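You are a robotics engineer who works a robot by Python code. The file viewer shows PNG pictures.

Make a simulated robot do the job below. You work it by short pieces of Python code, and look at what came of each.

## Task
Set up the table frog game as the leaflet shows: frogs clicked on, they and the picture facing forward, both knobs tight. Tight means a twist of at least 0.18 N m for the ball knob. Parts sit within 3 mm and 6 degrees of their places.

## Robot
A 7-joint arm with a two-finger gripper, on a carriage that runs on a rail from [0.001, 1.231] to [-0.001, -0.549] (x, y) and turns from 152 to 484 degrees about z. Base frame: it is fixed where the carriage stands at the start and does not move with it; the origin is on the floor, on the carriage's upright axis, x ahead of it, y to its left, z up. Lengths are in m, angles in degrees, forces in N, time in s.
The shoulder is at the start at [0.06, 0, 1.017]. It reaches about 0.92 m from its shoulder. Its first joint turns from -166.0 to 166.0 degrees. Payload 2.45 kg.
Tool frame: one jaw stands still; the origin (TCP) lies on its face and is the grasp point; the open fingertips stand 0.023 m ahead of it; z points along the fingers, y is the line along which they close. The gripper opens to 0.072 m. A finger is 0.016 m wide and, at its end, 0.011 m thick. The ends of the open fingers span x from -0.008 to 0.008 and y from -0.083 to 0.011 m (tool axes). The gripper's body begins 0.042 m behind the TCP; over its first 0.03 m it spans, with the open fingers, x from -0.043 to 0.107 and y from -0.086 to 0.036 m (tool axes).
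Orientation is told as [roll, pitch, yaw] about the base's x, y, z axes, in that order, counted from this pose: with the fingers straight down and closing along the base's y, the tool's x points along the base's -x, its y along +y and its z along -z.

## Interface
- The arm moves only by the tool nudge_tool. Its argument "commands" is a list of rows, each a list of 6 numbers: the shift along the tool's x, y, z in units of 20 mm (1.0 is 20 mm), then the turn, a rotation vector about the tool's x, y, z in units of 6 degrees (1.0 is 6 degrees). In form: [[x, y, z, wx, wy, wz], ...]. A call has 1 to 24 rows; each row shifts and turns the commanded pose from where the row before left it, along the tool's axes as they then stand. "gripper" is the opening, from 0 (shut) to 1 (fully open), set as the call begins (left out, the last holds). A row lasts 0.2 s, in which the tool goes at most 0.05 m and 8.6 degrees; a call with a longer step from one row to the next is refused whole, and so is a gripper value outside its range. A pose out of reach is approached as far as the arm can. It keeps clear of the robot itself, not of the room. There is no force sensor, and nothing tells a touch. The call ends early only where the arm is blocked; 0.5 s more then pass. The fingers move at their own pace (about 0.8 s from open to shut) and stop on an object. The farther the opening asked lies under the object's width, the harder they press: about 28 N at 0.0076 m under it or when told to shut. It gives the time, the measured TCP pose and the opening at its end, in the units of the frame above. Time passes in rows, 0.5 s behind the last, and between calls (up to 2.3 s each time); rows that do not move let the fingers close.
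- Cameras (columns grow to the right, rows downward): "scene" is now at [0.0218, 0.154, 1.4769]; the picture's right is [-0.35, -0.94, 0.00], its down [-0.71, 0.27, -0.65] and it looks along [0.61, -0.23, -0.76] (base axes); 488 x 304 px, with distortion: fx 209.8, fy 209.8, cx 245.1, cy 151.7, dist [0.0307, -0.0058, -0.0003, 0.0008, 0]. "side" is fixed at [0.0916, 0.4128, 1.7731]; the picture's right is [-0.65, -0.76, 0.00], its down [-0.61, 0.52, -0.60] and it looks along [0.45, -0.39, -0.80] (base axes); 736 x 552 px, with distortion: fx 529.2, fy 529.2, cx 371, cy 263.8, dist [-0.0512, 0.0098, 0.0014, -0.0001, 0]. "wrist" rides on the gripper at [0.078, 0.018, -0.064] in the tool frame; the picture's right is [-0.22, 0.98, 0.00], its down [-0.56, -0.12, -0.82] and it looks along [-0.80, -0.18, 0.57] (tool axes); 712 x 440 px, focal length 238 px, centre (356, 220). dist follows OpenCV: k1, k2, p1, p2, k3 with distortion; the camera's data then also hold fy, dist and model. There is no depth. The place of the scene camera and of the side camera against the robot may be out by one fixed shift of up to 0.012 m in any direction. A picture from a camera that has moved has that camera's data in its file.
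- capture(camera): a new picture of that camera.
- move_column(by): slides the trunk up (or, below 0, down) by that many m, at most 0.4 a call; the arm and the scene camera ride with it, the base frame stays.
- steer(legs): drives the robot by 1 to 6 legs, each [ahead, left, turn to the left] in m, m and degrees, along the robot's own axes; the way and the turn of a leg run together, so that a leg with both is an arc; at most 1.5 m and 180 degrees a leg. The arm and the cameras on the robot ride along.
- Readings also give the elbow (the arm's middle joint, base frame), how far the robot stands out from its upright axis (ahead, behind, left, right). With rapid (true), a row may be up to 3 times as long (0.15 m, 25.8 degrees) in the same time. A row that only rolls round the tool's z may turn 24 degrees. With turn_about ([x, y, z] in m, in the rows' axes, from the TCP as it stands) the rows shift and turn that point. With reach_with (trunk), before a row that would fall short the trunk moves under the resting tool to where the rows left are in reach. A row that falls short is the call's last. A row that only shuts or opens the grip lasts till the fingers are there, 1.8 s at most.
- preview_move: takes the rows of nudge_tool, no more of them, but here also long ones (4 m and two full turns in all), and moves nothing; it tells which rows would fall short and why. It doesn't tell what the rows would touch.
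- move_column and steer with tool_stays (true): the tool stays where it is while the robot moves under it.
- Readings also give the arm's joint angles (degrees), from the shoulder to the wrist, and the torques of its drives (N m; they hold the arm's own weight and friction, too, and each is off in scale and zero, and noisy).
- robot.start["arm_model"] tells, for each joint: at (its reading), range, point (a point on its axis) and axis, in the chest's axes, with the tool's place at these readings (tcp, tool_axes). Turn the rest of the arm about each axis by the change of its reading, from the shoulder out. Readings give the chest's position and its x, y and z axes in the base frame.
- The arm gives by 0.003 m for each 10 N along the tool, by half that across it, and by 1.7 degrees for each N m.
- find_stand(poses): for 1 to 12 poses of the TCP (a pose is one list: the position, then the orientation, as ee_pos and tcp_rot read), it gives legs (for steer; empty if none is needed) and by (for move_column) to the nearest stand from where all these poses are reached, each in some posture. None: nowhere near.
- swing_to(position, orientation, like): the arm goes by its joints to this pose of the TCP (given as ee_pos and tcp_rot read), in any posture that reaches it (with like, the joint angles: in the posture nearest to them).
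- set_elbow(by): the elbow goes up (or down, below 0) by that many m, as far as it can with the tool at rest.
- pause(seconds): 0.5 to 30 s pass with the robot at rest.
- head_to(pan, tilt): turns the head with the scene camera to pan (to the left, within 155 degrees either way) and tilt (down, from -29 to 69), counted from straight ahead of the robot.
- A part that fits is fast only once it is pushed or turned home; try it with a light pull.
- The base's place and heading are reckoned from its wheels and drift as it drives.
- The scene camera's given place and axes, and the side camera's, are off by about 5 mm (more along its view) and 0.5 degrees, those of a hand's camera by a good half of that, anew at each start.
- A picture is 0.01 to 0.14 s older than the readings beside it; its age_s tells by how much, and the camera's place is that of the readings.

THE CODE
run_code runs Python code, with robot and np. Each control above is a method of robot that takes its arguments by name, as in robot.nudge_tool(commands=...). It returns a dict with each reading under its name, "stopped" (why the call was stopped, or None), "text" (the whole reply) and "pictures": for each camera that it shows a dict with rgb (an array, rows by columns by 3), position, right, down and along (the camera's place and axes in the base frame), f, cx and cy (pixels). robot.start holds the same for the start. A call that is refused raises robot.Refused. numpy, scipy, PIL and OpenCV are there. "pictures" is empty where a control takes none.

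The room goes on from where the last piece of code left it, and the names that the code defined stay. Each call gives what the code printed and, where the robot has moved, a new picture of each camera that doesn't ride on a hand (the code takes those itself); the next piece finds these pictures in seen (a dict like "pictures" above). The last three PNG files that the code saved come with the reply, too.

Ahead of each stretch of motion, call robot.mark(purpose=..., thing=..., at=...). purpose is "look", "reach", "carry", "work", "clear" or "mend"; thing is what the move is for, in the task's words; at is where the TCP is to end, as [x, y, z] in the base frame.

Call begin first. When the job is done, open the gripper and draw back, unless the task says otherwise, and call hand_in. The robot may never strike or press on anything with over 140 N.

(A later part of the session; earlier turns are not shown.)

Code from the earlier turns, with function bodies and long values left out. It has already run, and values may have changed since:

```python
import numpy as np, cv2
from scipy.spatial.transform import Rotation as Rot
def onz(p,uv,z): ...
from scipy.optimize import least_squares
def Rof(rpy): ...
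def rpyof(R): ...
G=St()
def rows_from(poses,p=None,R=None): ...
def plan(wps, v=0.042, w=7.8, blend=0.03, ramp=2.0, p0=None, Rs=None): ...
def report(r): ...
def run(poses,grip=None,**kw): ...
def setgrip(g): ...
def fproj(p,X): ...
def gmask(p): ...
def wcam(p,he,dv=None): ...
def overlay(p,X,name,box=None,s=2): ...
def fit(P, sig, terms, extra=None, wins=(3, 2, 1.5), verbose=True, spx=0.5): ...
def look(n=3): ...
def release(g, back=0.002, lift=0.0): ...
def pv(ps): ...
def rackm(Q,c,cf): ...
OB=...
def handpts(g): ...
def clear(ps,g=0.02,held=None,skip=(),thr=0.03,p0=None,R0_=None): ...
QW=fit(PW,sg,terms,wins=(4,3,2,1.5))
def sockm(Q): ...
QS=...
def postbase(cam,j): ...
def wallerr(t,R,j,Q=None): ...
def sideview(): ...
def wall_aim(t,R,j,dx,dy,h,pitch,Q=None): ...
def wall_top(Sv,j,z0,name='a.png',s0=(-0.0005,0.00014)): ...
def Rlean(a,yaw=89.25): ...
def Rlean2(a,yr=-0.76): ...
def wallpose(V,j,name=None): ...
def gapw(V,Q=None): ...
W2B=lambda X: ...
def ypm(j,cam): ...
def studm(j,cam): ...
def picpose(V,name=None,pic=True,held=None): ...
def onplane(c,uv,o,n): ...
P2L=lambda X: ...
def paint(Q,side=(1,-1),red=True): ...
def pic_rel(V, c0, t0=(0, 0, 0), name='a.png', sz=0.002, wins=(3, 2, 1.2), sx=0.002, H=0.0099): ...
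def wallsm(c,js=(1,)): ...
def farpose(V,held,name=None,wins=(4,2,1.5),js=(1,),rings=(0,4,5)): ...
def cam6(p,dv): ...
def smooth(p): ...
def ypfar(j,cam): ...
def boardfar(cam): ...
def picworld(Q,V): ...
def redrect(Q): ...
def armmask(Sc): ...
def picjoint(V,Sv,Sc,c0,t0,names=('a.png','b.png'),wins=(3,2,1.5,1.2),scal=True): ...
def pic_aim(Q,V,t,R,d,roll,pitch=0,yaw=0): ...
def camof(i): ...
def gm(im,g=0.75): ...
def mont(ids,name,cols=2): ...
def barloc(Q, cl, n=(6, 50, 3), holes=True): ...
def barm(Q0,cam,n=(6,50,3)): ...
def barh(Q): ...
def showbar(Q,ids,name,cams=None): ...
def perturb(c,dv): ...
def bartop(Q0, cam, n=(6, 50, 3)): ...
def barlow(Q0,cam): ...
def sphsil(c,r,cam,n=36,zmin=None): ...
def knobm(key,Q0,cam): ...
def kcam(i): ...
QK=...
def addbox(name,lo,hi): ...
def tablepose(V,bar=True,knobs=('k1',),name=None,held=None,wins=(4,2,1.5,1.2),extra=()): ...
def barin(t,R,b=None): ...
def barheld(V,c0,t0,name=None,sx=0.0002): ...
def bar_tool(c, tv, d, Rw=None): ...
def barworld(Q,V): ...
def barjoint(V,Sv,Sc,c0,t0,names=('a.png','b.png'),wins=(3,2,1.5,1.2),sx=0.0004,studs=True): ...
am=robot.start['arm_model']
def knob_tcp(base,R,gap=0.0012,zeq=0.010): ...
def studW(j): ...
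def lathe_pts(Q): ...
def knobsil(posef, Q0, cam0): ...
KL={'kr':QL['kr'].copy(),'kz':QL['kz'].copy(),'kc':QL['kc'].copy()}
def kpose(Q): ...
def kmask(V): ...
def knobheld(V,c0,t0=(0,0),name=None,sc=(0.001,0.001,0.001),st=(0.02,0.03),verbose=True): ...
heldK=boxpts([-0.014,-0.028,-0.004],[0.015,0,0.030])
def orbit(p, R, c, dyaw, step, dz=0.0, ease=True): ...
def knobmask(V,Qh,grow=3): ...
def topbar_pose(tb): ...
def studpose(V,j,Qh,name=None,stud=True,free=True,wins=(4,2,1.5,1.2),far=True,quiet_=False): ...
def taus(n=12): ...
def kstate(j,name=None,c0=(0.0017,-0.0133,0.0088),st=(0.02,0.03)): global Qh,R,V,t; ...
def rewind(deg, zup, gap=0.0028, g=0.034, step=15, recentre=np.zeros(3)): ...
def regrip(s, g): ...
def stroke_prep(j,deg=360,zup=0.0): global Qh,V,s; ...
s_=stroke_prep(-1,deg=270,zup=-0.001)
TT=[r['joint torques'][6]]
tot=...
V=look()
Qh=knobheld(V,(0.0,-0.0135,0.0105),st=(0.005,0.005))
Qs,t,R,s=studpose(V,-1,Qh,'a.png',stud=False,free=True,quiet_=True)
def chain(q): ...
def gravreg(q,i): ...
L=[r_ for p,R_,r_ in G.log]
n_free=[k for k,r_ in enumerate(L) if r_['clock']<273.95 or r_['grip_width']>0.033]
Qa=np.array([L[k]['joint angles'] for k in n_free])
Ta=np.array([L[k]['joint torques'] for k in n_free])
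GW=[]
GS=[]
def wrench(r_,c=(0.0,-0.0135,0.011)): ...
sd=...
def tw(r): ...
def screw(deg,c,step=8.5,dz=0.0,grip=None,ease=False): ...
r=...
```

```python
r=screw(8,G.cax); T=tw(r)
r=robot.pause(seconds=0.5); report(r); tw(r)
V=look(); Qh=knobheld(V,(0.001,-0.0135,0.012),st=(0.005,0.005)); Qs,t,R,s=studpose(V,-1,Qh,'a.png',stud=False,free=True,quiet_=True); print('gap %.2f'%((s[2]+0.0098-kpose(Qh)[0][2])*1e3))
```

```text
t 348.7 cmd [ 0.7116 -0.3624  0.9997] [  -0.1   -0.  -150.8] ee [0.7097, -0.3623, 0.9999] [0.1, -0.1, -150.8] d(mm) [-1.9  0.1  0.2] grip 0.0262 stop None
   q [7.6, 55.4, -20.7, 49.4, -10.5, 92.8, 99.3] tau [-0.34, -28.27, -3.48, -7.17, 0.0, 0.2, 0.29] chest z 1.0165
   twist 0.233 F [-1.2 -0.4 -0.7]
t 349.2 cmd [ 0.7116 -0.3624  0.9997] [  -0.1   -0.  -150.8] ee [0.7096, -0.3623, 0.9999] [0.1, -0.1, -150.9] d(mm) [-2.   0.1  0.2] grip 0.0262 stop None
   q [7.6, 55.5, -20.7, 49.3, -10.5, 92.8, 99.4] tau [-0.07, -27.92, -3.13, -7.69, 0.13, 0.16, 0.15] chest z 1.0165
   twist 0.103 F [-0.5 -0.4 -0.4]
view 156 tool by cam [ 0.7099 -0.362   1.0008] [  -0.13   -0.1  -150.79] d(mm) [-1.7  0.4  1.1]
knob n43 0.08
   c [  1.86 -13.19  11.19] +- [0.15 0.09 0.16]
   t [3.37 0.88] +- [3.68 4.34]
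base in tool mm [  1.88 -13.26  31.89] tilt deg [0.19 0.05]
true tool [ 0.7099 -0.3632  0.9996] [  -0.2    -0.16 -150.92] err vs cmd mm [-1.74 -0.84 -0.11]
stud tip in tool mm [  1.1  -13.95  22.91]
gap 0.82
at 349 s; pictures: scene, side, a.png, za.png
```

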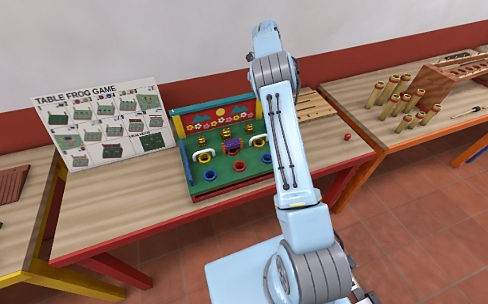

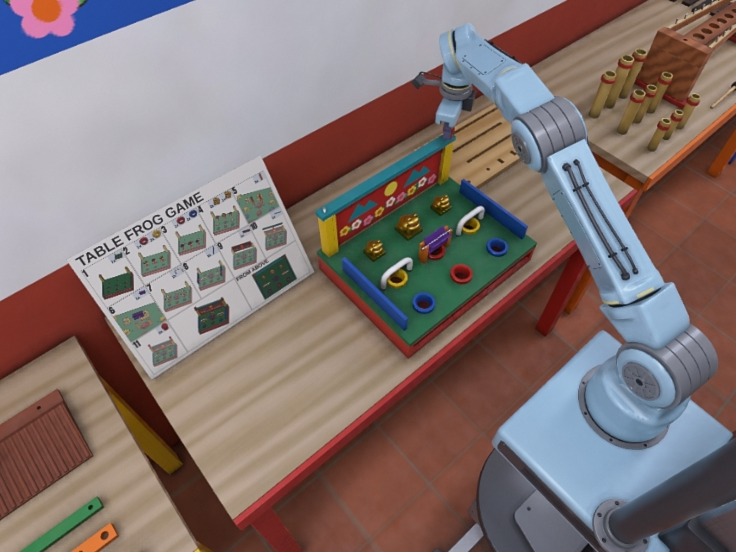

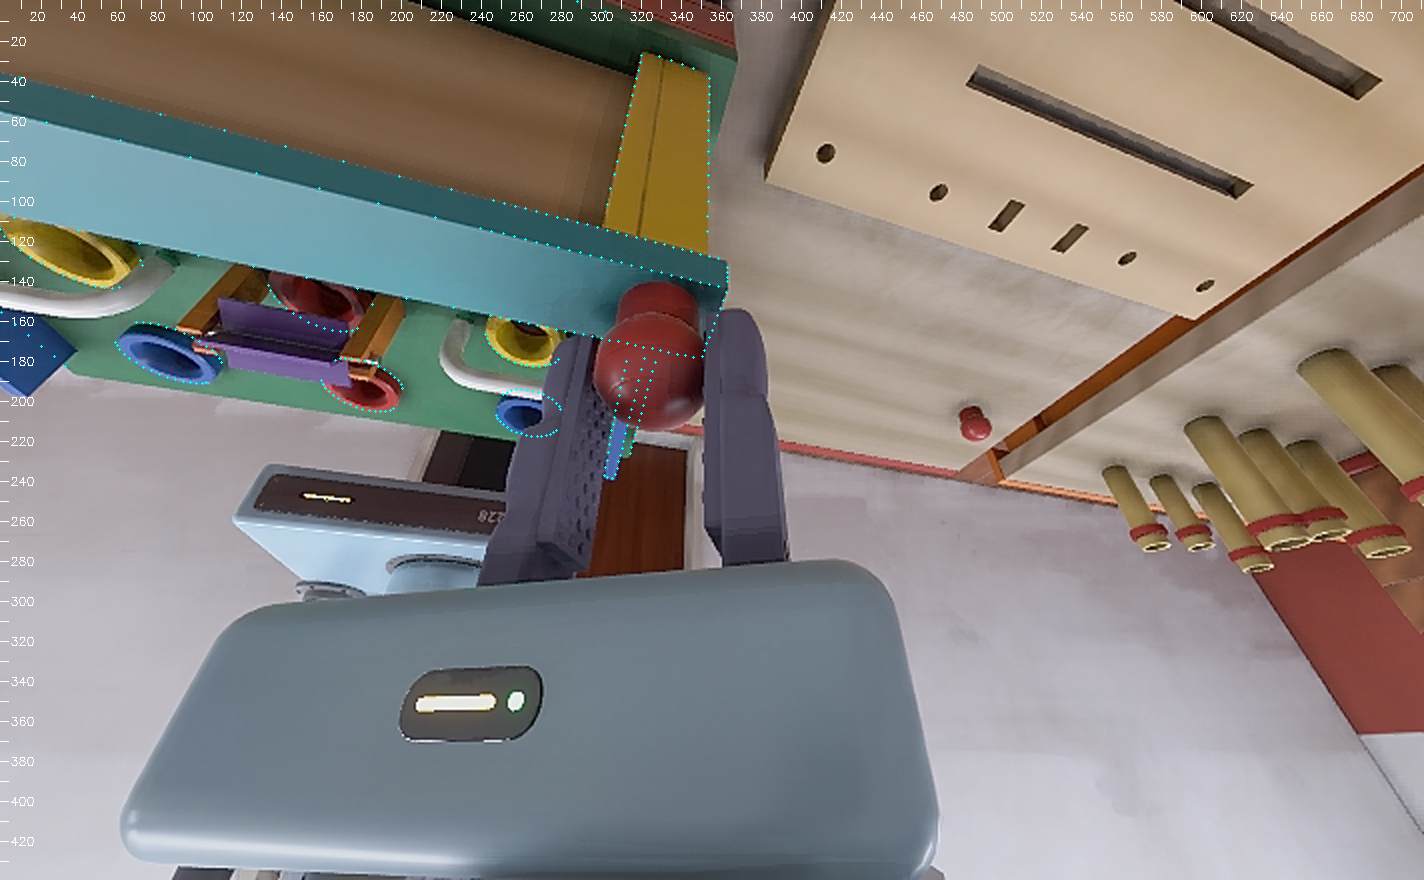

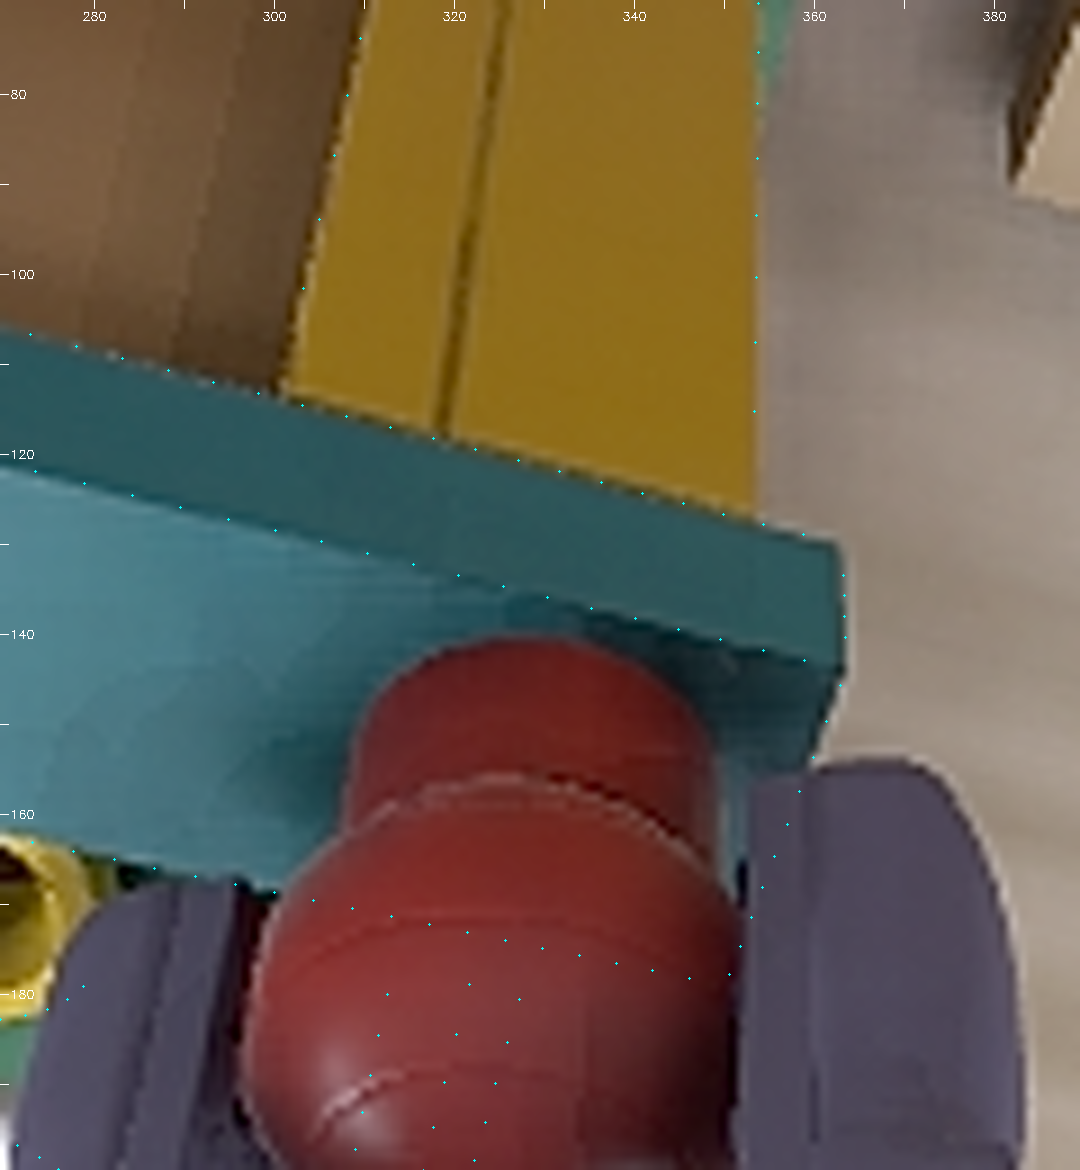

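```python
P=dict(KL); P['k2']=QK['k2'].copy(); sg={'k2':(QK['k2']*[1,1,0]+[0,0,0.7606],[.003,.003,.0003])}
for it in range(2):
    terms=[]
    for i in (108,109,110,146,155,156):
        c0=kcam(i); k='v%d'%i; P.setdefault(k,np.zeros(6)); s_=1 if i<120 else 2; sg[k]=(0,[.0004*s_]*3+[.001*s_]*3); cf=(lambda c0,k:lambda Q:perturb(c0,Q[k]))(c0,k)
        terms.append((cf,knobsil(lambda Q:(Q['k2'],np.eye(3)),P,c0),dict(mask=gmask(G.views[i]),chan=[1,-1,0],name=str(i))))
    P=fit(P,sg,terms,wins=(3,2,1.5),spx=0.3,verbose=it==1)
QK['k2']=P['k2']; print(QK['k2'])
addbox('knobR',studW(-1)+[-.014,-.014,-.01],studW(-1)+[.014,.014,.024]); addbox('tubes',[0.35,-1.2,0.76],[0.9,-0.85,0.97])
RK2=Rof([0,0,0]); pk=knob_tcp(QK['k2'],RK2,gap=0.0010,zeq=0.0105); errg=np.array([-0.0028,-0.0005,0.001]); hov=pk-errg+[0,0,0.036]; print(pk)
q=G.p+G.R@np.array([0,0.0025,0])
wps=[(q+[0,0,0.05],G.R),(np.array([0.63,-0.50,1.03]),Rof([0,0,-85])),(np.array([0.51,-0.675,0.90]),Rof([0,0,-12])),(hov,RK2)]
ps=plan(wps,p0=q,blend=0.04); print(len(ps)); clear(ps,0.037,p0=q,thr=0.05); pv(ps)
```

```text
108 n48 0.08 | 109 n38 0.22 | 110 n36 0.21 | 146 n62 0.20 | 155 n57 0.26 | 156 n60 0.25
   k2 [ 487.59 -710.69  759.84] +- [0.58 0.43 0.24]
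   v108 [-0.04 -0.22  0.23 -0.3   0.44  0.4 ] +- [0.36 0.33 0.31 0.97 0.84 0.85]
   v109 [-0.19  0.15  0.17 -0.18  0.33 -0.43] +- [0.37 0.33 0.3  0.97 0.85 0.85]
   v110 [-0.19  0.01  0.53 -0.47  0.99 -0.15] +- [0.37 0.33 0.3  0.97 0.86 0.85]
   v146 [ 0.21  0.56  0.64 -0.61  0.34 -0.3 ] +- [0.67 0.67 0.66 1.5  1.73 1.54]
   v155 [ 0.86 -0.08  0.36 -0.84 -0.75  2.  ] +- [0.68 0.71 0.68 1.52 1.74 1.54]
   v156 [ 0.79 -0.13  0.68 -1.55 -0.18  1.89] +- [0.68 0.7  0.67 1.52 1.74 1.54]
[ 0.48759054 -0.71069051  0.75984424]
[ 0.48759054 -0.69569051  0.79064424]
23
clear: fingers-knobR 0mm@0, fingers-knob2 7mm@22, fingers-topbar 13mm@0, fingers-studR 13mm@0, fingers-ypR 25mm@0, fingers-picture 25mm@0, body-knobR 45mm@0
every row is in reach
at 349 s; pictures: scene, side
```

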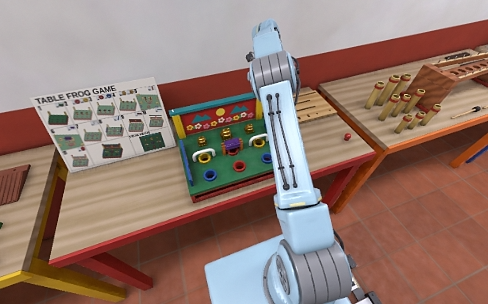

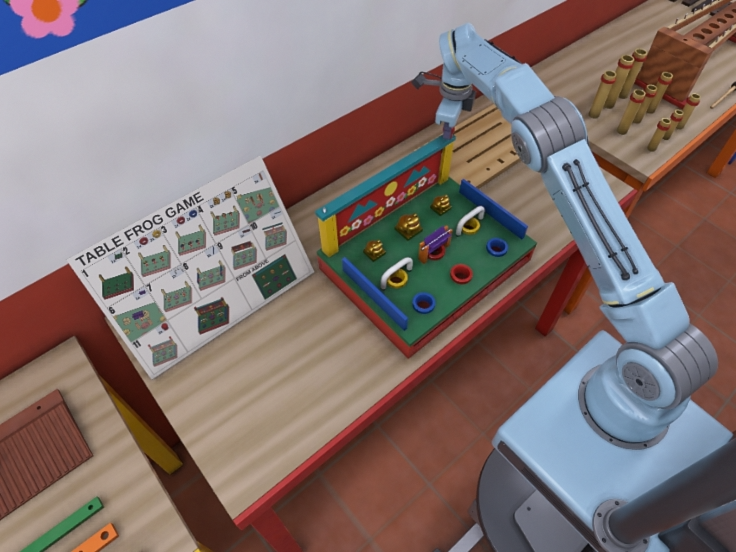

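```python
robot.mark(purpose='clear',thing='ball knob',at=(q+[0,0,0.05]).tolist())
r=release(0.037,back=0.0025,lift=0.0)
robot.mark(purpose='reach',thing='ball knob',at=pk.tolist())
wps=[(G.p+[0,0,0.055],G.R),(np.array([0.63,-0.50,1.03]),Rof([0,0,-85])),(np.array([0.51,-0.675,0.90]),Rof([0,0,-12])),(hov+[0,0,0.001],RK2)]
ps=plan(wps,blend=0.04); r=run(ps)
V=look()
def knobtable(V,key,name=None,wins=(6,3,2,1.5)):
    cf=lambda Q:wcam(V,G.he,Q['v']); c=wcam(V,G.he); m=gmask(V); SK=sockm(QS); RK=rackm(QW,c,c); K=lambda XT:(lambda Q,c:XT)
    P=dict(KL); P['k']=QK[key].copy(); P['v']=np.zeros(6)
    for it in range(2):
        terms=[(cf,K(SK),dict(mask=m,name='sock',w=0.6)),(cf,K(RK),dict(mask=m,name='rack',w=0.3)),(cf,knobsil(lambda Q:(Q['k'],np.eye(3)),P,cf(P)),dict(mask=m,chan=[1,-1,0],name='knob'))]
        P=fit(P,{'v':(0,[.0015]*3+[.0025]*3),'k':(QK[key]*[1,1,0]+[0,0,0.7605],[.002,.002,.0004])},terms,wins=wins[:2] if it==0 else wins[2:],spx=0.35,verbose=it==1)
    c=cf(P); V['true']=c; t,R=c['tool']; print('true tool',t.round(4),rpyof(R).round(2),'err vs cmd mm',((t-G.p)*1e3).round(2),'knob base in tool',(R.T@(P['k']-t)*1e3).round(2))
    if name: overlay(c,np.vstack([tm[1](P,c)[0] for tm in terms]),name)
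    return P,t,R
P,t,R=knobtable(V,'k2','a.png')
```

```text
t 350.2 cmd [ 0.7128 -0.3646  0.9997] [  -0.1   -0.  -150.8] ee [0.7101, -0.3651, 1.001] [0.1, -0.1, -150.9] d(mm) [-2.7 -0.5  1.3] grip 0.0361 stop None
   q [7.9, 55.9, -20.7, 48.6, -10.6, 93.2, 99.2] tau [-0.76, -28.58, -2.96, -8.02, 0.17, 0.15, 0.11] chest z 1.0165
t 355.4 cmd [ 0.4904 -0.6952  0.8266] [0. 0. 0.] ee [0.4852, -0.6943, 0.8286] [-0.2, -0.1, -0.3] d(mm) [-5.2  0.9  2. ] grip 0.0361 stop None
   q [56.0, 64.3, 13.2, 60.9, -32.4, 65.7, -59.8] tau [-0.75, -29.7, 1.25, -7.84, -0.04, -0.1, 0.12] chest z 1.0173
view 157 tool by cam [ 0.4865 -0.6942  0.8266] [-0.24  0.01 -0.25] d(mm) [-3.9  1.  -0.1]
sock n79 0.07 | rack n41 0.15 | knob n51 0.07
   v [-0.17 -1.18 -0.09 -0.93  0.3  -0.92] +- [0.59 0.41 0.32 1.04 1.63 1.85]
   k [ 489.29 -709.42  760.52] +- [0.57 0.39 0.33]
true tool [ 0.4865 -0.6962  0.8272] [-0.23 -0.02 -0.27] err vs cmd mm [-3.9  -1.02  0.57] knob base in tool [ -2.84 -12.92  66.75]
at 355 s; pictures: scene, side, a.png
```

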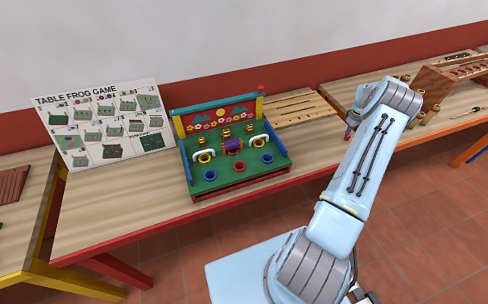

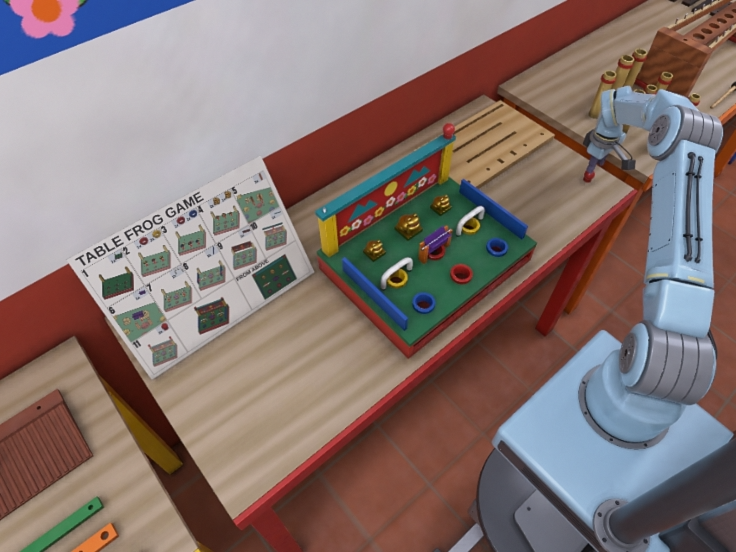

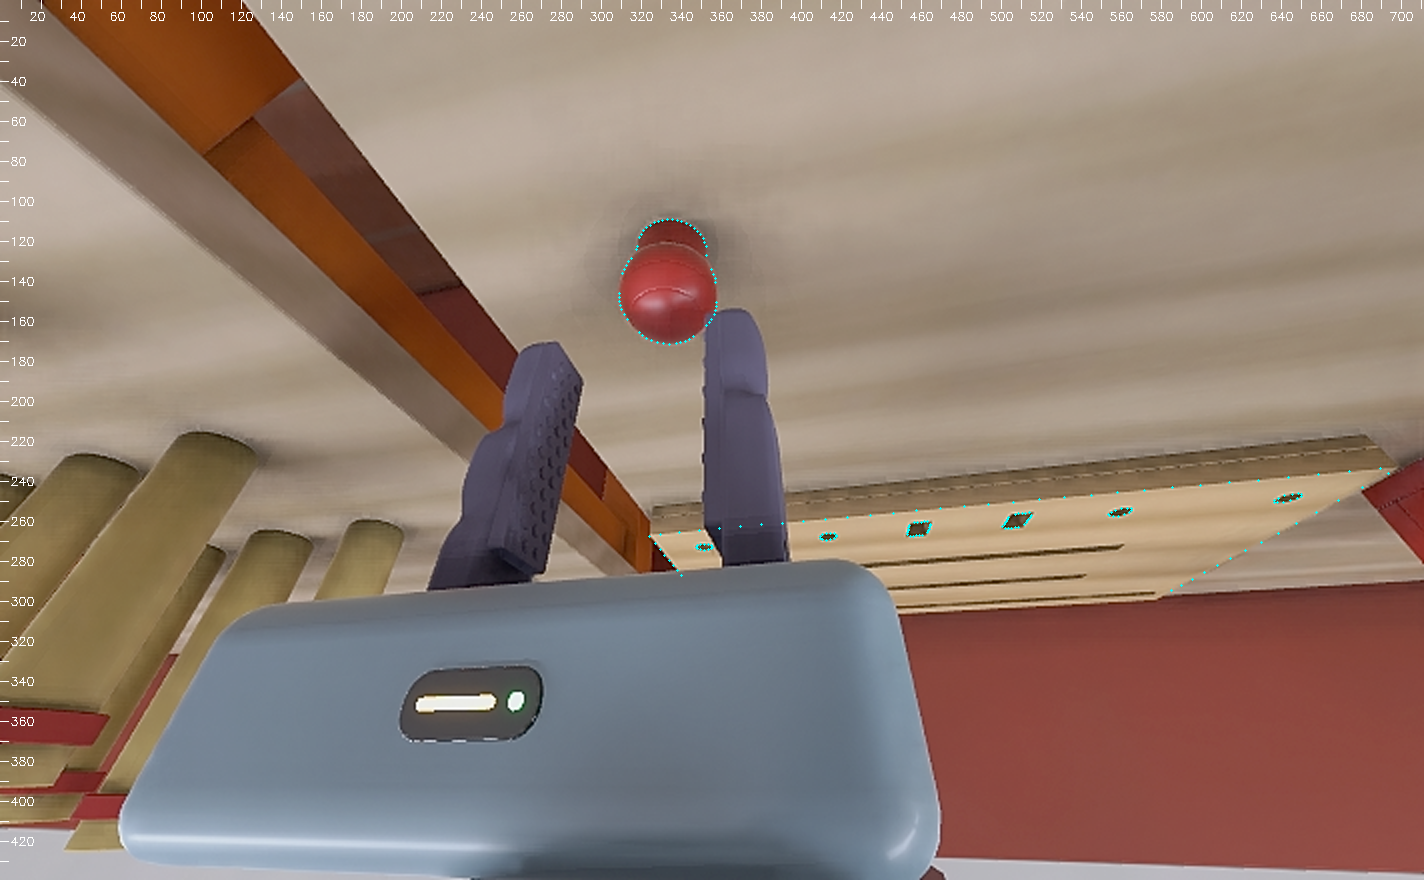

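```python
QK['k2']=P['k']; kb=R.T@(P['k']-t)
d=R@(kb-np.array([0,-0.0145,0.031])); print(d)
p0=G.p.copy(); dl=d*[1,1,0]
ps=[(p0+dl*0.7+[0,0.0006,-0.003],G.R.copy()),(p0+dl+[0,0.0008,-0.011],G.R.copy()),(p0+dl+[0,0.0006,-0.022],G.R.copy()),(p0+dl+[0,0.0003,-0.031],G.R.copy()),(p0+d,G.R.copy())]
r=run(ps)
V=look(); P,t,R=knobtable(V,'k2',None,wins=(3,2,1.5,1.2)); Qh=knobheld(V,R.T@(P['k']+[0,0,0.0207]-t),st=(0.003,0.003),name='a.png')
```

```text
[ 0.00285839  0.00142018 -0.03575063]
t 356.7 cmd [ 0.4932 -0.6938  0.7909] [0. 0. 0.] ee [0.4914, -0.6937, 0.7917] [-0.2, -0.1, -0.3] d(mm) [-1.8  0.1  0.8] grip 0.0361 stop None
   q [55.4, 67.8, 12.9, 59.9, -31.9, 62.7, -58.3] tau [-0.18, -30.45, 1.06, -7.2, -0.04, -0.22, 0.1] chest z 1.0173
view 158 tool by cam [ 0.4903 -0.6934  0.7916] [-0.27 -0.14 -0.26] d(mm) [-3.   0.4  0.7]
sock n65 0.08 | rack n28 0.24 | knob n39 0.16
   v [ 0.21 -0.44 -0.33 -0.82  0.27 -0.11] +- [0.7  0.44 0.31 1.11 1.67 2.02]
   k [ 489.45 -709.35  760.52] +- [0.7  0.45 0.32]
true tool [ 0.4912 -0.6945  0.7911] [-0.23 -0.08 -0.23] err vs cmd mm [-2.04 -0.76  0.19] knob base in tool [  1.74 -14.7   30.63]
knob n42 0.18
   c [  1.84 -14.67   9.79] +- [0.18 0.12 0.25]
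   t [-0.45 -1.3 ] +- [2.68 2.83]
base in tool mm [  1.81 -14.66  30.49] tilt deg [-0.03 -0.07]
at 357 s; pictures: scene, side, a.png
```

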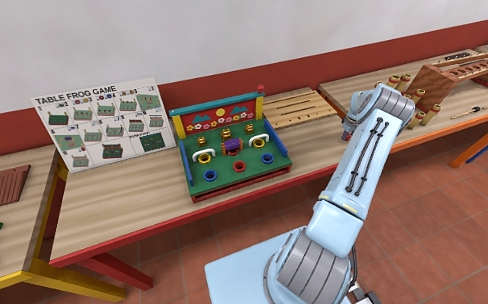

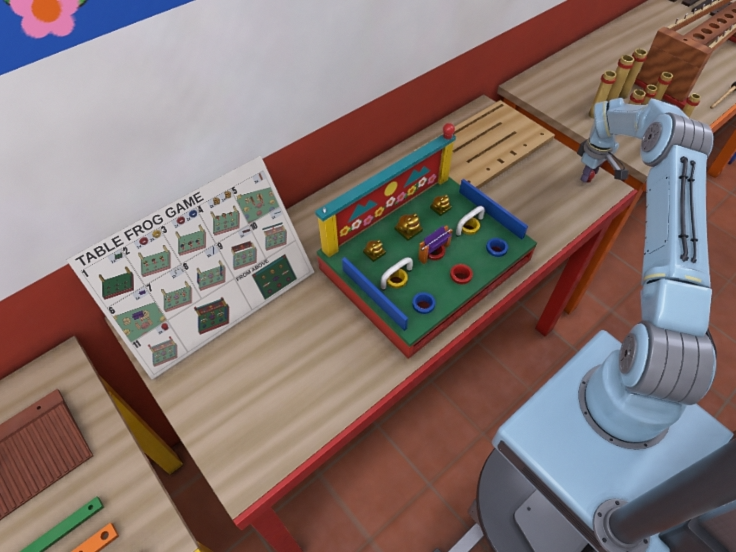

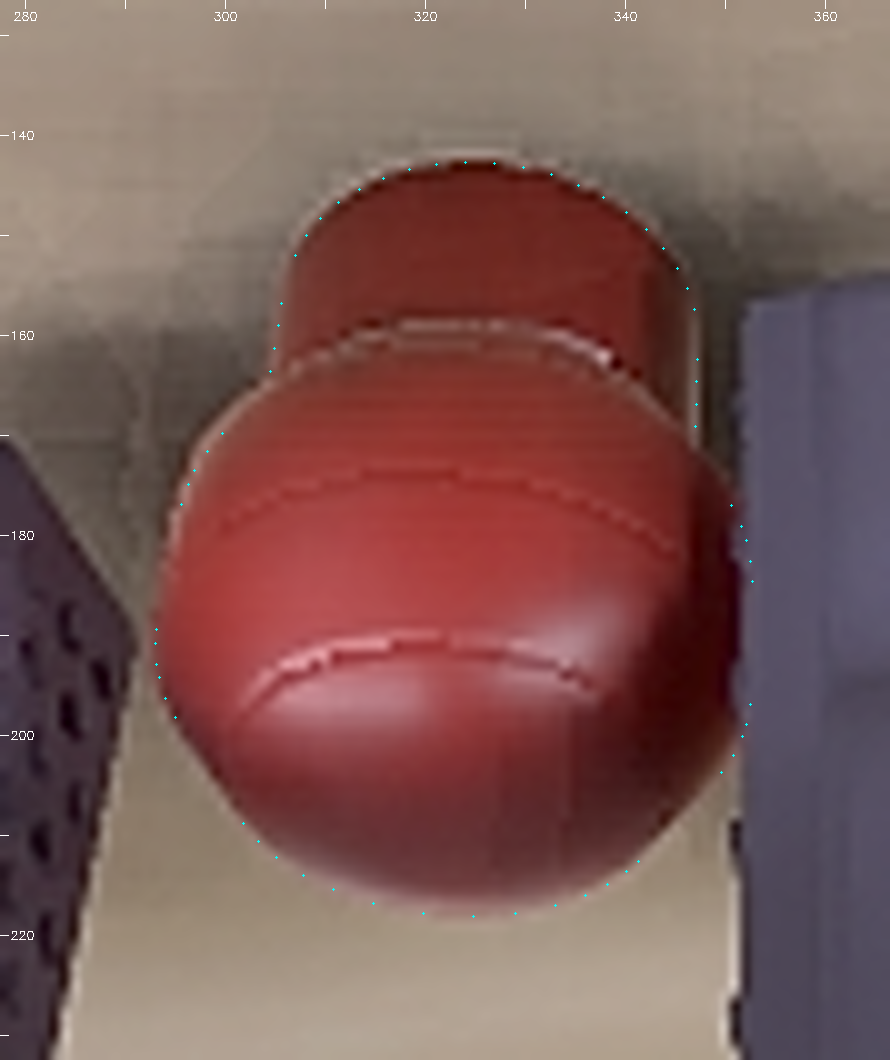

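```python
q=G.p+G.R@np.array([0.0008,-0.0009,0])
r=run([(q,G.R.copy())])
r=run([(q,G.R.copy()),(q,G.R.copy())],0.019)
V=look(); P,t,R=knobtable(V,'k2',None,wins=(3,2,1.5,1.2)); Qh=knobheld(V,R.T@(P['k']+[0,0,0.0207]-t),st=(0.01,0.02),name='a.png')
G.kb=R.T@(P['k']-t)
for y0 in (170,178,185):
    Rs=Rof([0,0,y0]); ts=studW(1)+[0,0,0.020]-Rs@G.kb
    pp=[(G.p+[0,0,0.2],G.R),(np.array([0.6,-0.3,1.06]),Rof([0,0,90])),(ts,Rs)]+orbit(ts-[0,0,0.025],Rs,G.kb,360,24)
    print(y0,robot.preview_move(commands=rows_from(pp))['text'][:260])
```

```text
t 357.3 cmd [ 0.4924 -0.6947  0.7909] [0. 0. 0.] ee [0.4892, -0.6938, 0.7921] [-0.2, -0.1, -0.3] d(mm) [-3.2  0.9  1.2] grip 0.0361 stop None
   q [55.5, 67.8, 12.9, 60.0, -31.9, 62.7, -58.5] tau [-0.48, -30.38, 1.42, -6.96, -0.04, -0.21, 0.06] chest z 1.0173
t 358.3 cmd [ 0.4924 -0.6947  0.7909] [0. 0. 0.] ee [0.4893, -0.6939, 0.792] [-0.2, -0.1, -0.3] d(mm) [-3.1  0.8  1.1] grip 0.0266 stop None
   q [55.6, 67.8, 12.9, 60.0, -31.9, 62.7, -58.5] tau [-0.44, -29.51, 0.93, -7.5, -0.09, -0.14, 0.09] chest z 1.0173
view 159 tool by cam [ 0.4896 -0.6943  0.7922] [-0.28 -0.09 -0.34] d(mm) [-2.9  0.4  1.3]
sock n67 0.10 | rack n27 0.21 | knob n29 0.09
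   v [ 0.17 -0.91 -0.7  -0.51 -0.32 -0.43] +- [0.7  0.44 0.31 1.09 1.68 2.  ]
   k [ 489.54 -709.12  760.61] +- [0.7  0.45 0.32]
true tool [ 0.49   -0.6957  0.791 ] [-0.22 -0.09 -0.28] err vs cmd mm [-2.49 -0.99  0.15] knob base in tool [  0.4  -13.34  30.48]
knob n33 0.07
   c [  0.85 -13.21   9.41] +- [0.27 0.16 0.23]
   t [  2.84 -13.28] +- [ 7.35 10.06]
base in tool mm [  0.58 -13.26  30.1 ] tilt deg [ 0.16 -0.76]
170 every row is in reach
178 would fall short: row 3 (row 3: joint 7 at its end (1 is at the shoulder); short by 0.006 m and 2.0 degrees; another posture of the arm reaches the last pose; with reach_with the robot looks for a place from which the rows are in reach)
185 would fall short: row 3, 4 (row 3: joint 7 at its end (1 is at the shoulder); short by 0.025 m and 8.0 degrees; another posture of the arm reaches the last pose; with reach_with the robot looks for a place from which the rows are in reach)
at 358 s; pictures: scene, side, a.png
```

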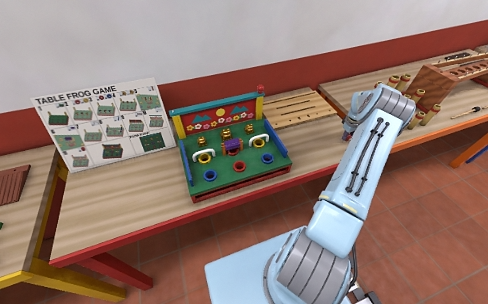

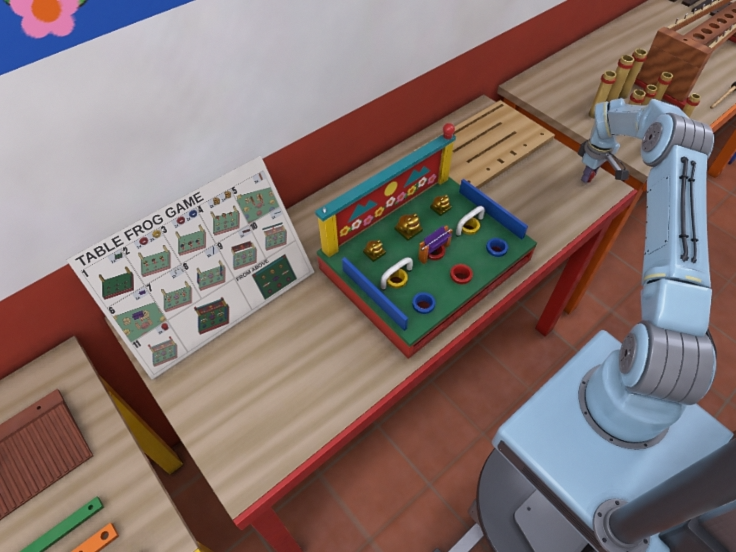

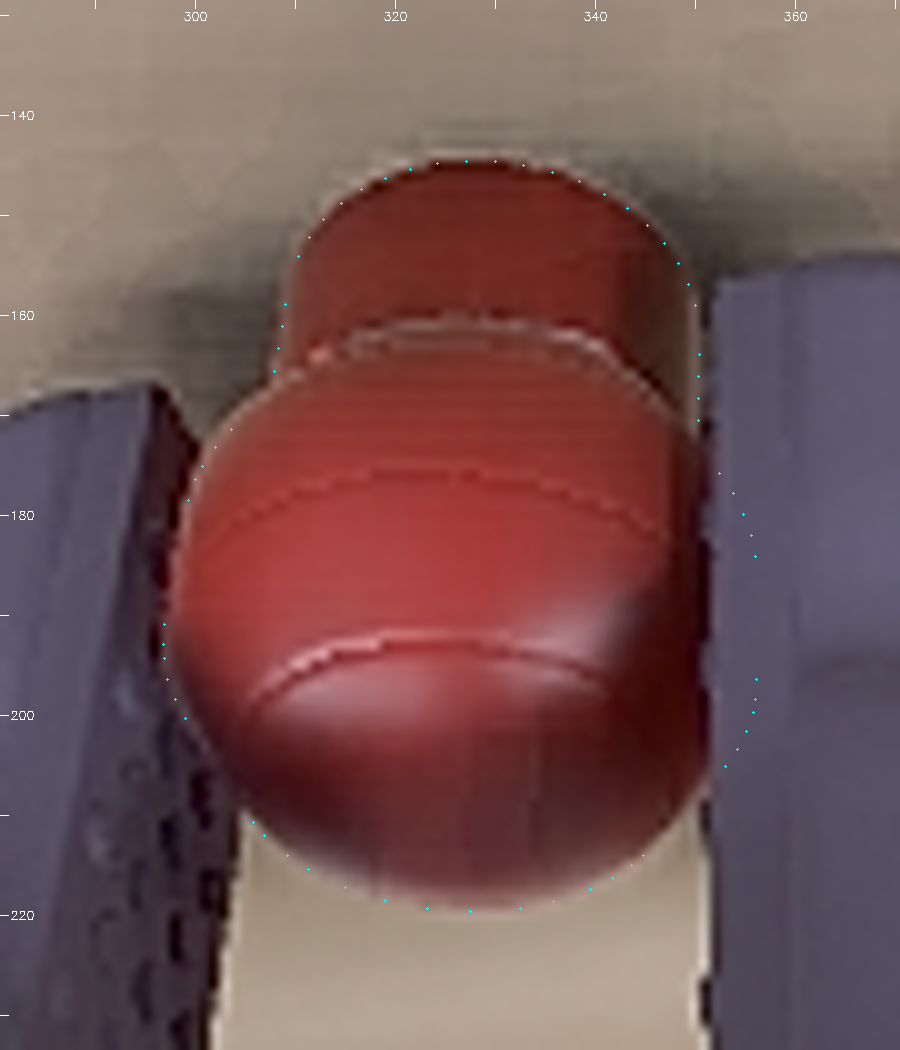

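```python
G.kb=np.array([0.0004,-0.0134,0.03045])
Rs=Rof([0,0,166]); ts=studW(1)+[0,0,0.021]-Rs@G.kb; errs=np.array([0.0003,0.0,0.0]); Rsc=Rof([-0.1,-0.1,166.2]); print(ts)
OB.pop('knob2',None); p0=G.p.copy()
wps=[(p0+[0,0.002,0.045],G.R),(np.array([0.52,-0.58,0.96]),Rof([0,0,25])),(np.array([0.63,-0.16,1.04]),Rof([0,0,122])),(ts-errs+[-0.003,-0.006,0.014],Rsc),(ts-errs,Rsc)]
ps=plan(wps,blend=0.04,v=0.042); print(len(ps)); clear(ps,0.027,held=heldK,thr=0.05)
print(robot.preview_move(commands=rows_from(ps[1::2]+[ps[-1]]))['text'])
clear(orbit(ts-[0,0,0.031],Rs,G.kb,360,15),0.034,p0=ts-[0,0,0.031],R0_=Rs,thr=0.05);
```

```text
[ 0.70090848 -0.00318213  1.02815454]
26
clear: fingers-leaflet 8mm@25, held-studL 21mm@25, held-leaflet 23mm@25, fingers-studL 30mm@25, held-topbar 31mm@25, fingers-topbar 38mm@25, held-ypL 43mm@25, held-picture 43mm@25, body-leaflet 43mm@25, body-knobR 45mm@12, fingers-ypL 50mm@25, fingers-picture 50mm@25
every row is in reach
clear: fingers-leaflet 0mm@0, fingers-topbar 7mm@0, fingers-studL 9mm@21, body-leaflet 12mm@0, fingers-ypL 19mm@0, fingers-picture 19mm@0
at 358 s; pictures: scene, side
```

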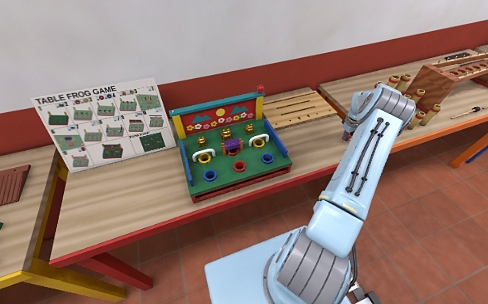

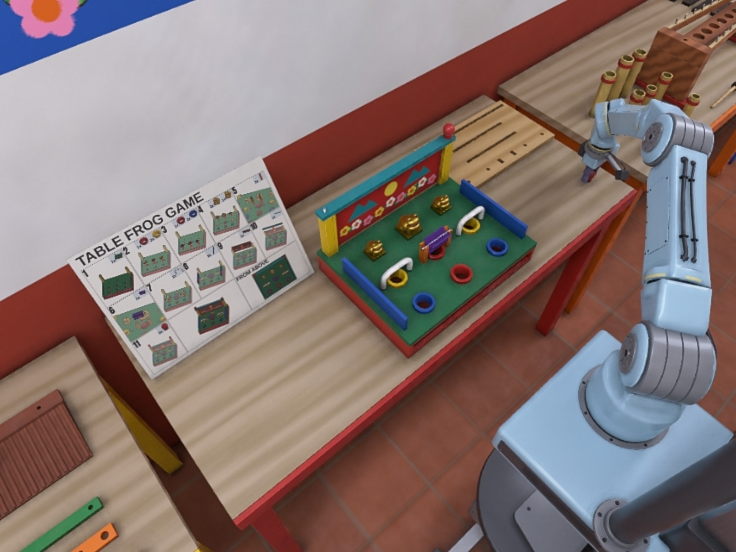

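```python
c140=G.views[140]['true']; cs=cam6(sideview(),G.sd6)
def tri2(c1,u1,c2,u2):
    A=np.zeros((3,3)); b=np.zeros(3)
    for c,u in((c1,u1),(c2,u2)):
        o=np.array(c['position']); d=onz(c,u,0.0)-o if False else None
    so=least_squares(lambda X:np.r_[fproj(c1,X[None])[0]-u1,fproj(c2,X[None])[0]-u2],np.array([0.78,0.05,0.9])); return so.x,np.abs(so.fun).max()
top,e1=tri2(c140,(29,317.5),cs,(261,157)); bot,e2=tri2(c140,(228,200),cs,(315,273)); print(top,e1,bot,e2)
LP=np.array([bot+(top-bot)*u+[0,dy,0] for u in np.linspace(0,1,60) for dy in np.linspace(0,0.15,16)])
from scipy.spatial import cKDTree
T_=cKDTree(LP); H=handpts(0.034); p_=ts-[0,0,0.033]
print({k:round(1e3*min(T_.query(P_@R_.T+p)[0].min() for p,R_ in orbit(p_,Rs,G.kb,360,10))) for k,P_ in H.items()})
```

```text
[0.87297578 0.0443247  1.02354836] 1.650514950080975 [0.72175544 0.04663549 0.76581934] 1.4457015950549703
{'fingers': 95, 'body': 55}
at 358 s; pictures: none, as the robot has not moved
```

```python
robot.mark(purpose='carry',thing='ball knob',at=(ts-[0,0,0.026]).tolist())
ps=plan(wps,blend=0.04,v=0.046,w=8.3); print(len(ps))
r=run(ps)
V=look(); Qh=knobheld(V,[0.0004,-0.0134,0.0097],st=(0.005,0.01))
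Qs,t,R,st=studpose(V,1,Qh,'a.png',wins=(6,4,2,1.5,1.2))
print('knob base - stud tip (world mm)',((t+R@G.kb-studW(1))*1e3).round(2))
```

```text
25
t 363.6 cmd [ 0.6975 -0.0096  1.0381] [ -0.1  -0.1 166.2] ee [0.6986, -0.0087, 1.0373] [0.1, 0.0, 166.0] d(mm) [ 1.1  0.9 -0.8] grip 0.0266 stop None
   q [0.3, 54.8, 41.1, 51.6, -63.6, 99.8, -165.9] tau [-0.79, -27.05, 4.26, -6.8, 0.16, -0.14, 0.11] chest z 1.017
t 364.3 cmd [ 0.7006 -0.0032  1.0282] [ -0.1  -0.1 166.2] ee [0.7027, -0.0027, 1.028] [0.1, 0.0, 165.9] d(mm) [ 2.1  0.5 -0.2] grip 0.0266 stop None
   q [-0.6, 56.0, 40.8, 50.8, -63.7, 99.2, -165.3] tau [-0.57, -28.28, 4.27, -6.88, 0.16, -0.11, 0.13] chest z 1.017
view 160 tool by cam [ 0.7009 -0.0022  1.0281] [  0.13   0.14 166.  ] d(mm) [ 0.2  1.  -0.1]
knob n38 0.10
   c [  0.36 -13.45  10.03] +- [0.2  0.11 0.19]
   t [-2.78 -9.78] +- [4.   6.16]
base in tool mm [  0.16 -13.39  30.73] tilt deg [-0.16 -0.56]
bar n96 0.27 | hole n7 0.80 | stud n21 0.12 | yp n19 0.12 | wall n35 0.44 | outl n0 0.00 | r0 n17 0.18 | r1 n5 0.09 | r2 n9 0.28 | r3 n21 0.21 | r4 n28 0.26 | r5 n12 0.19
   v [ 0.74 -0.41 -0.99 -0.35 -0.44 -1.13] +- [0.2  0.18 0.25 0.96 0.93 0.77]
   tb [ 0.07  0.03 -0.06  0.06] +- [0.25 0.18 0.18 1.18]
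   sr [ 2.62  2.04 -0.25] +- [0.11 0.07 0.26]
true tool [ 0.7016 -0.0036  1.0271] [  0.09   0.06 165.94] err vs cmd mm [ 1.   -0.39 -1.08]
stud tip in tool mm [ -0.45 -13.68  50.35]
knob base - stud tip (world mm) [ 0.74 -0.44 19.91]
at 364 s; pictures: scene, side, a.png, za.png
```

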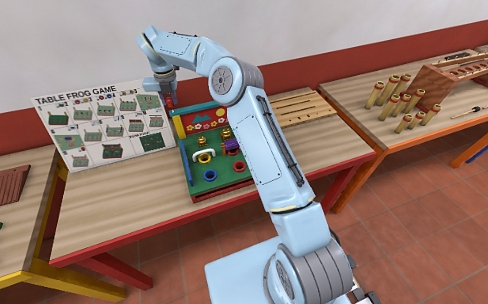

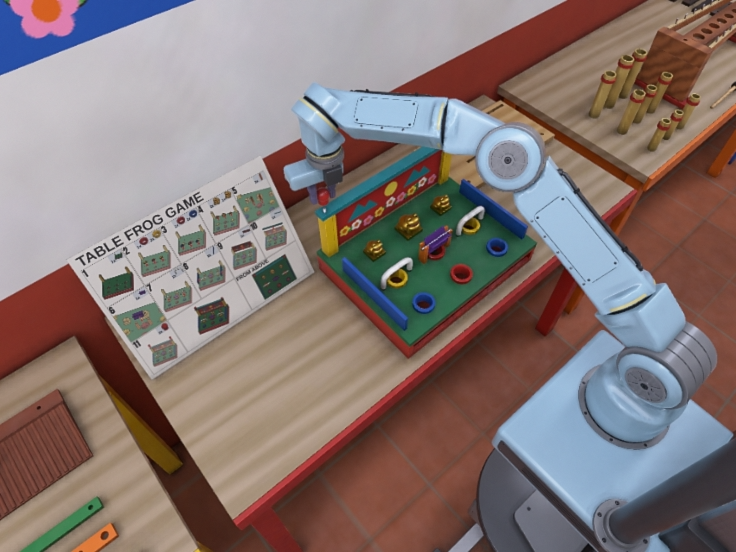

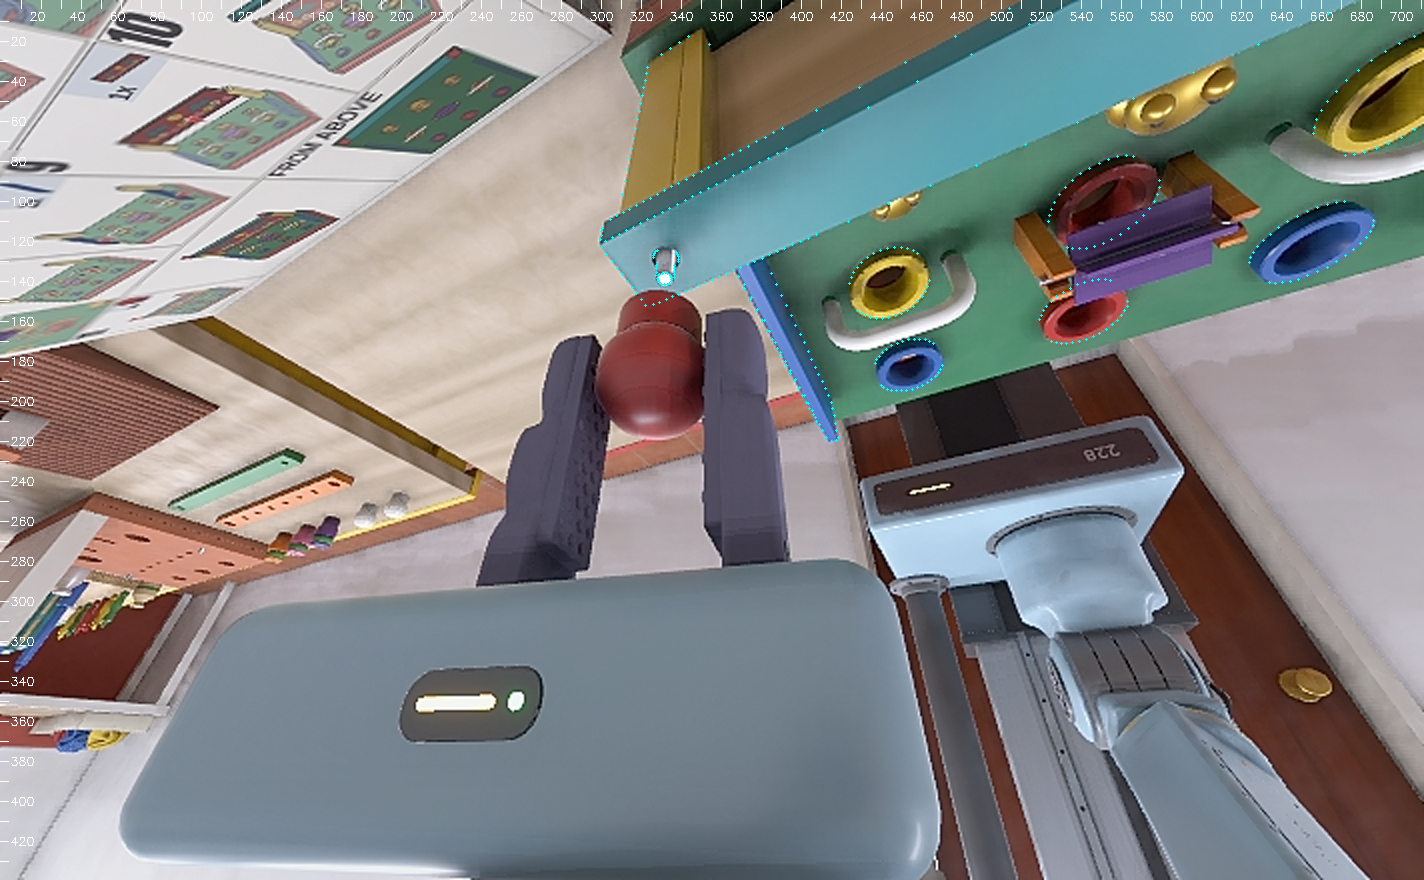

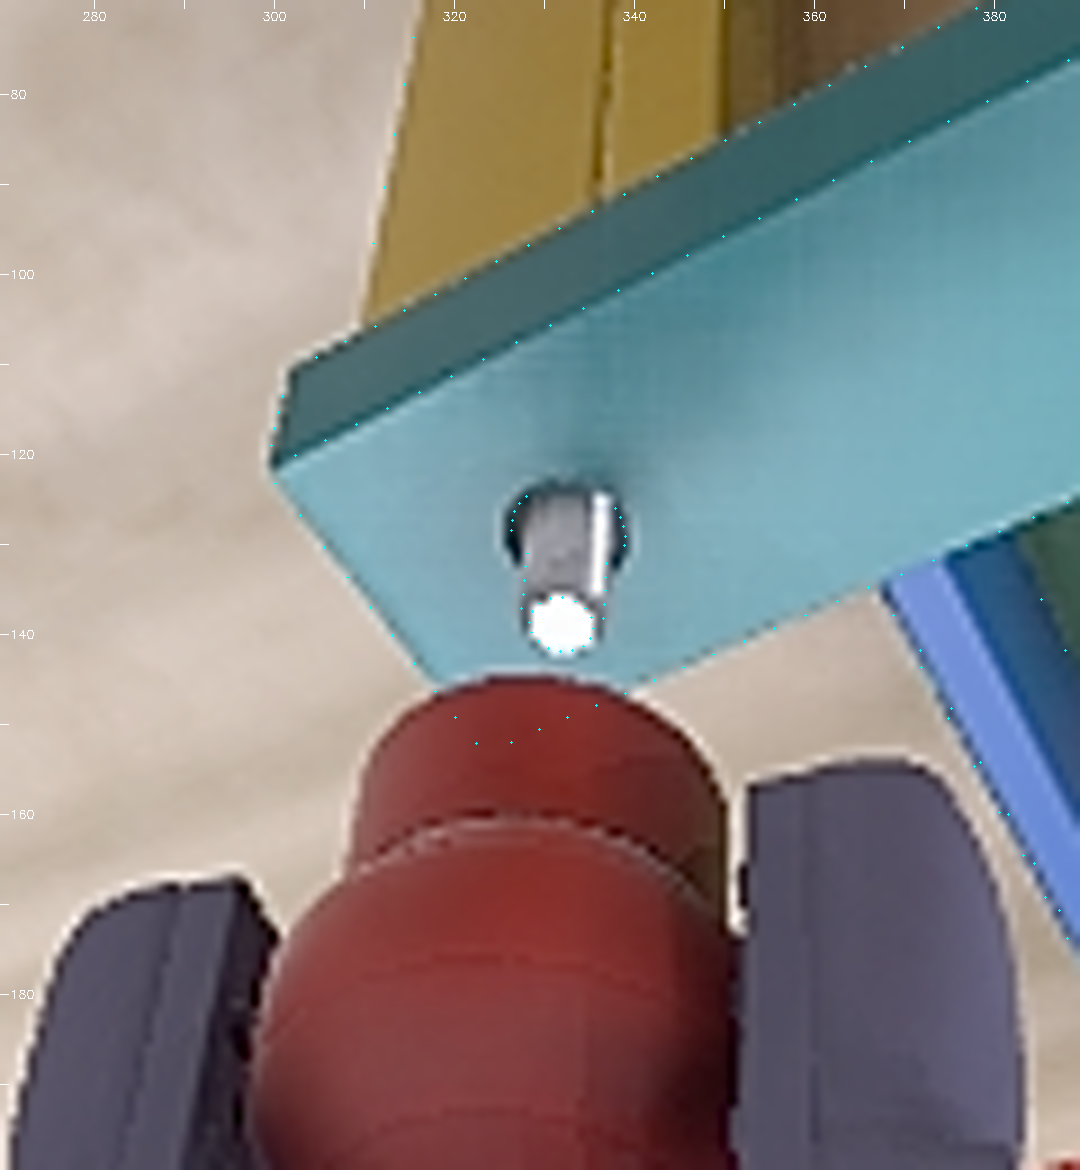

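```python
G.tb=Qs['tb']; G.kb=np.array([0.0002,-0.0134,0.0306])
p0=G.p.copy()
r=run([(p0+np.array(d)*1e-3,G.R.copy()) for d in [(-0.2,0.2,-3),(-0.4,0.3,-9),(-0.4,0.3,-15),(-0.4,0.3,-18.2)]])
V=look(); Qs,t,R,st=studpose(V,1,Qh,None,stud=False,free=False,quiet_=True)
print('knob base - stud tip (world mm)',((t+R@G.kb-studW(1))*1e3).round(2))
```

```text
t 365.5 cmd [ 0.7002 -0.0029  1.01  ] [ -0.1  -0.1 166.2] ee [0.7003, -0.0025, 1.0102] [0.1, 0.0, 165.9] d(mm) [0.1 0.4 0.2] grip 0.0266 stop None
   q [0.9, 57.1, 43.6, 53.4, -65.4, 96.6, -162.3] tau [-0.22, -27.77, 4.5, -6.8, 0.17, -0.18, 0.16] chest z 1.0174
view 161 tool by cam [ 0.6997 -0.003   1.0096] [ -0.     0.02 166.02] d(mm) [-0.6 -0.1 -0.4]
true tool [ 0.7003 -0.0032  1.0092] [  0.12   0.05 166.  ] err vs cmd mm [ 0.13 -0.32 -0.75]
stud tip in tool mm [  0.91 -13.63  32.47]
knob base - stud tip (world mm) [-0.75 -0.04  1.87]
at 365 s; pictures: scene, side
```

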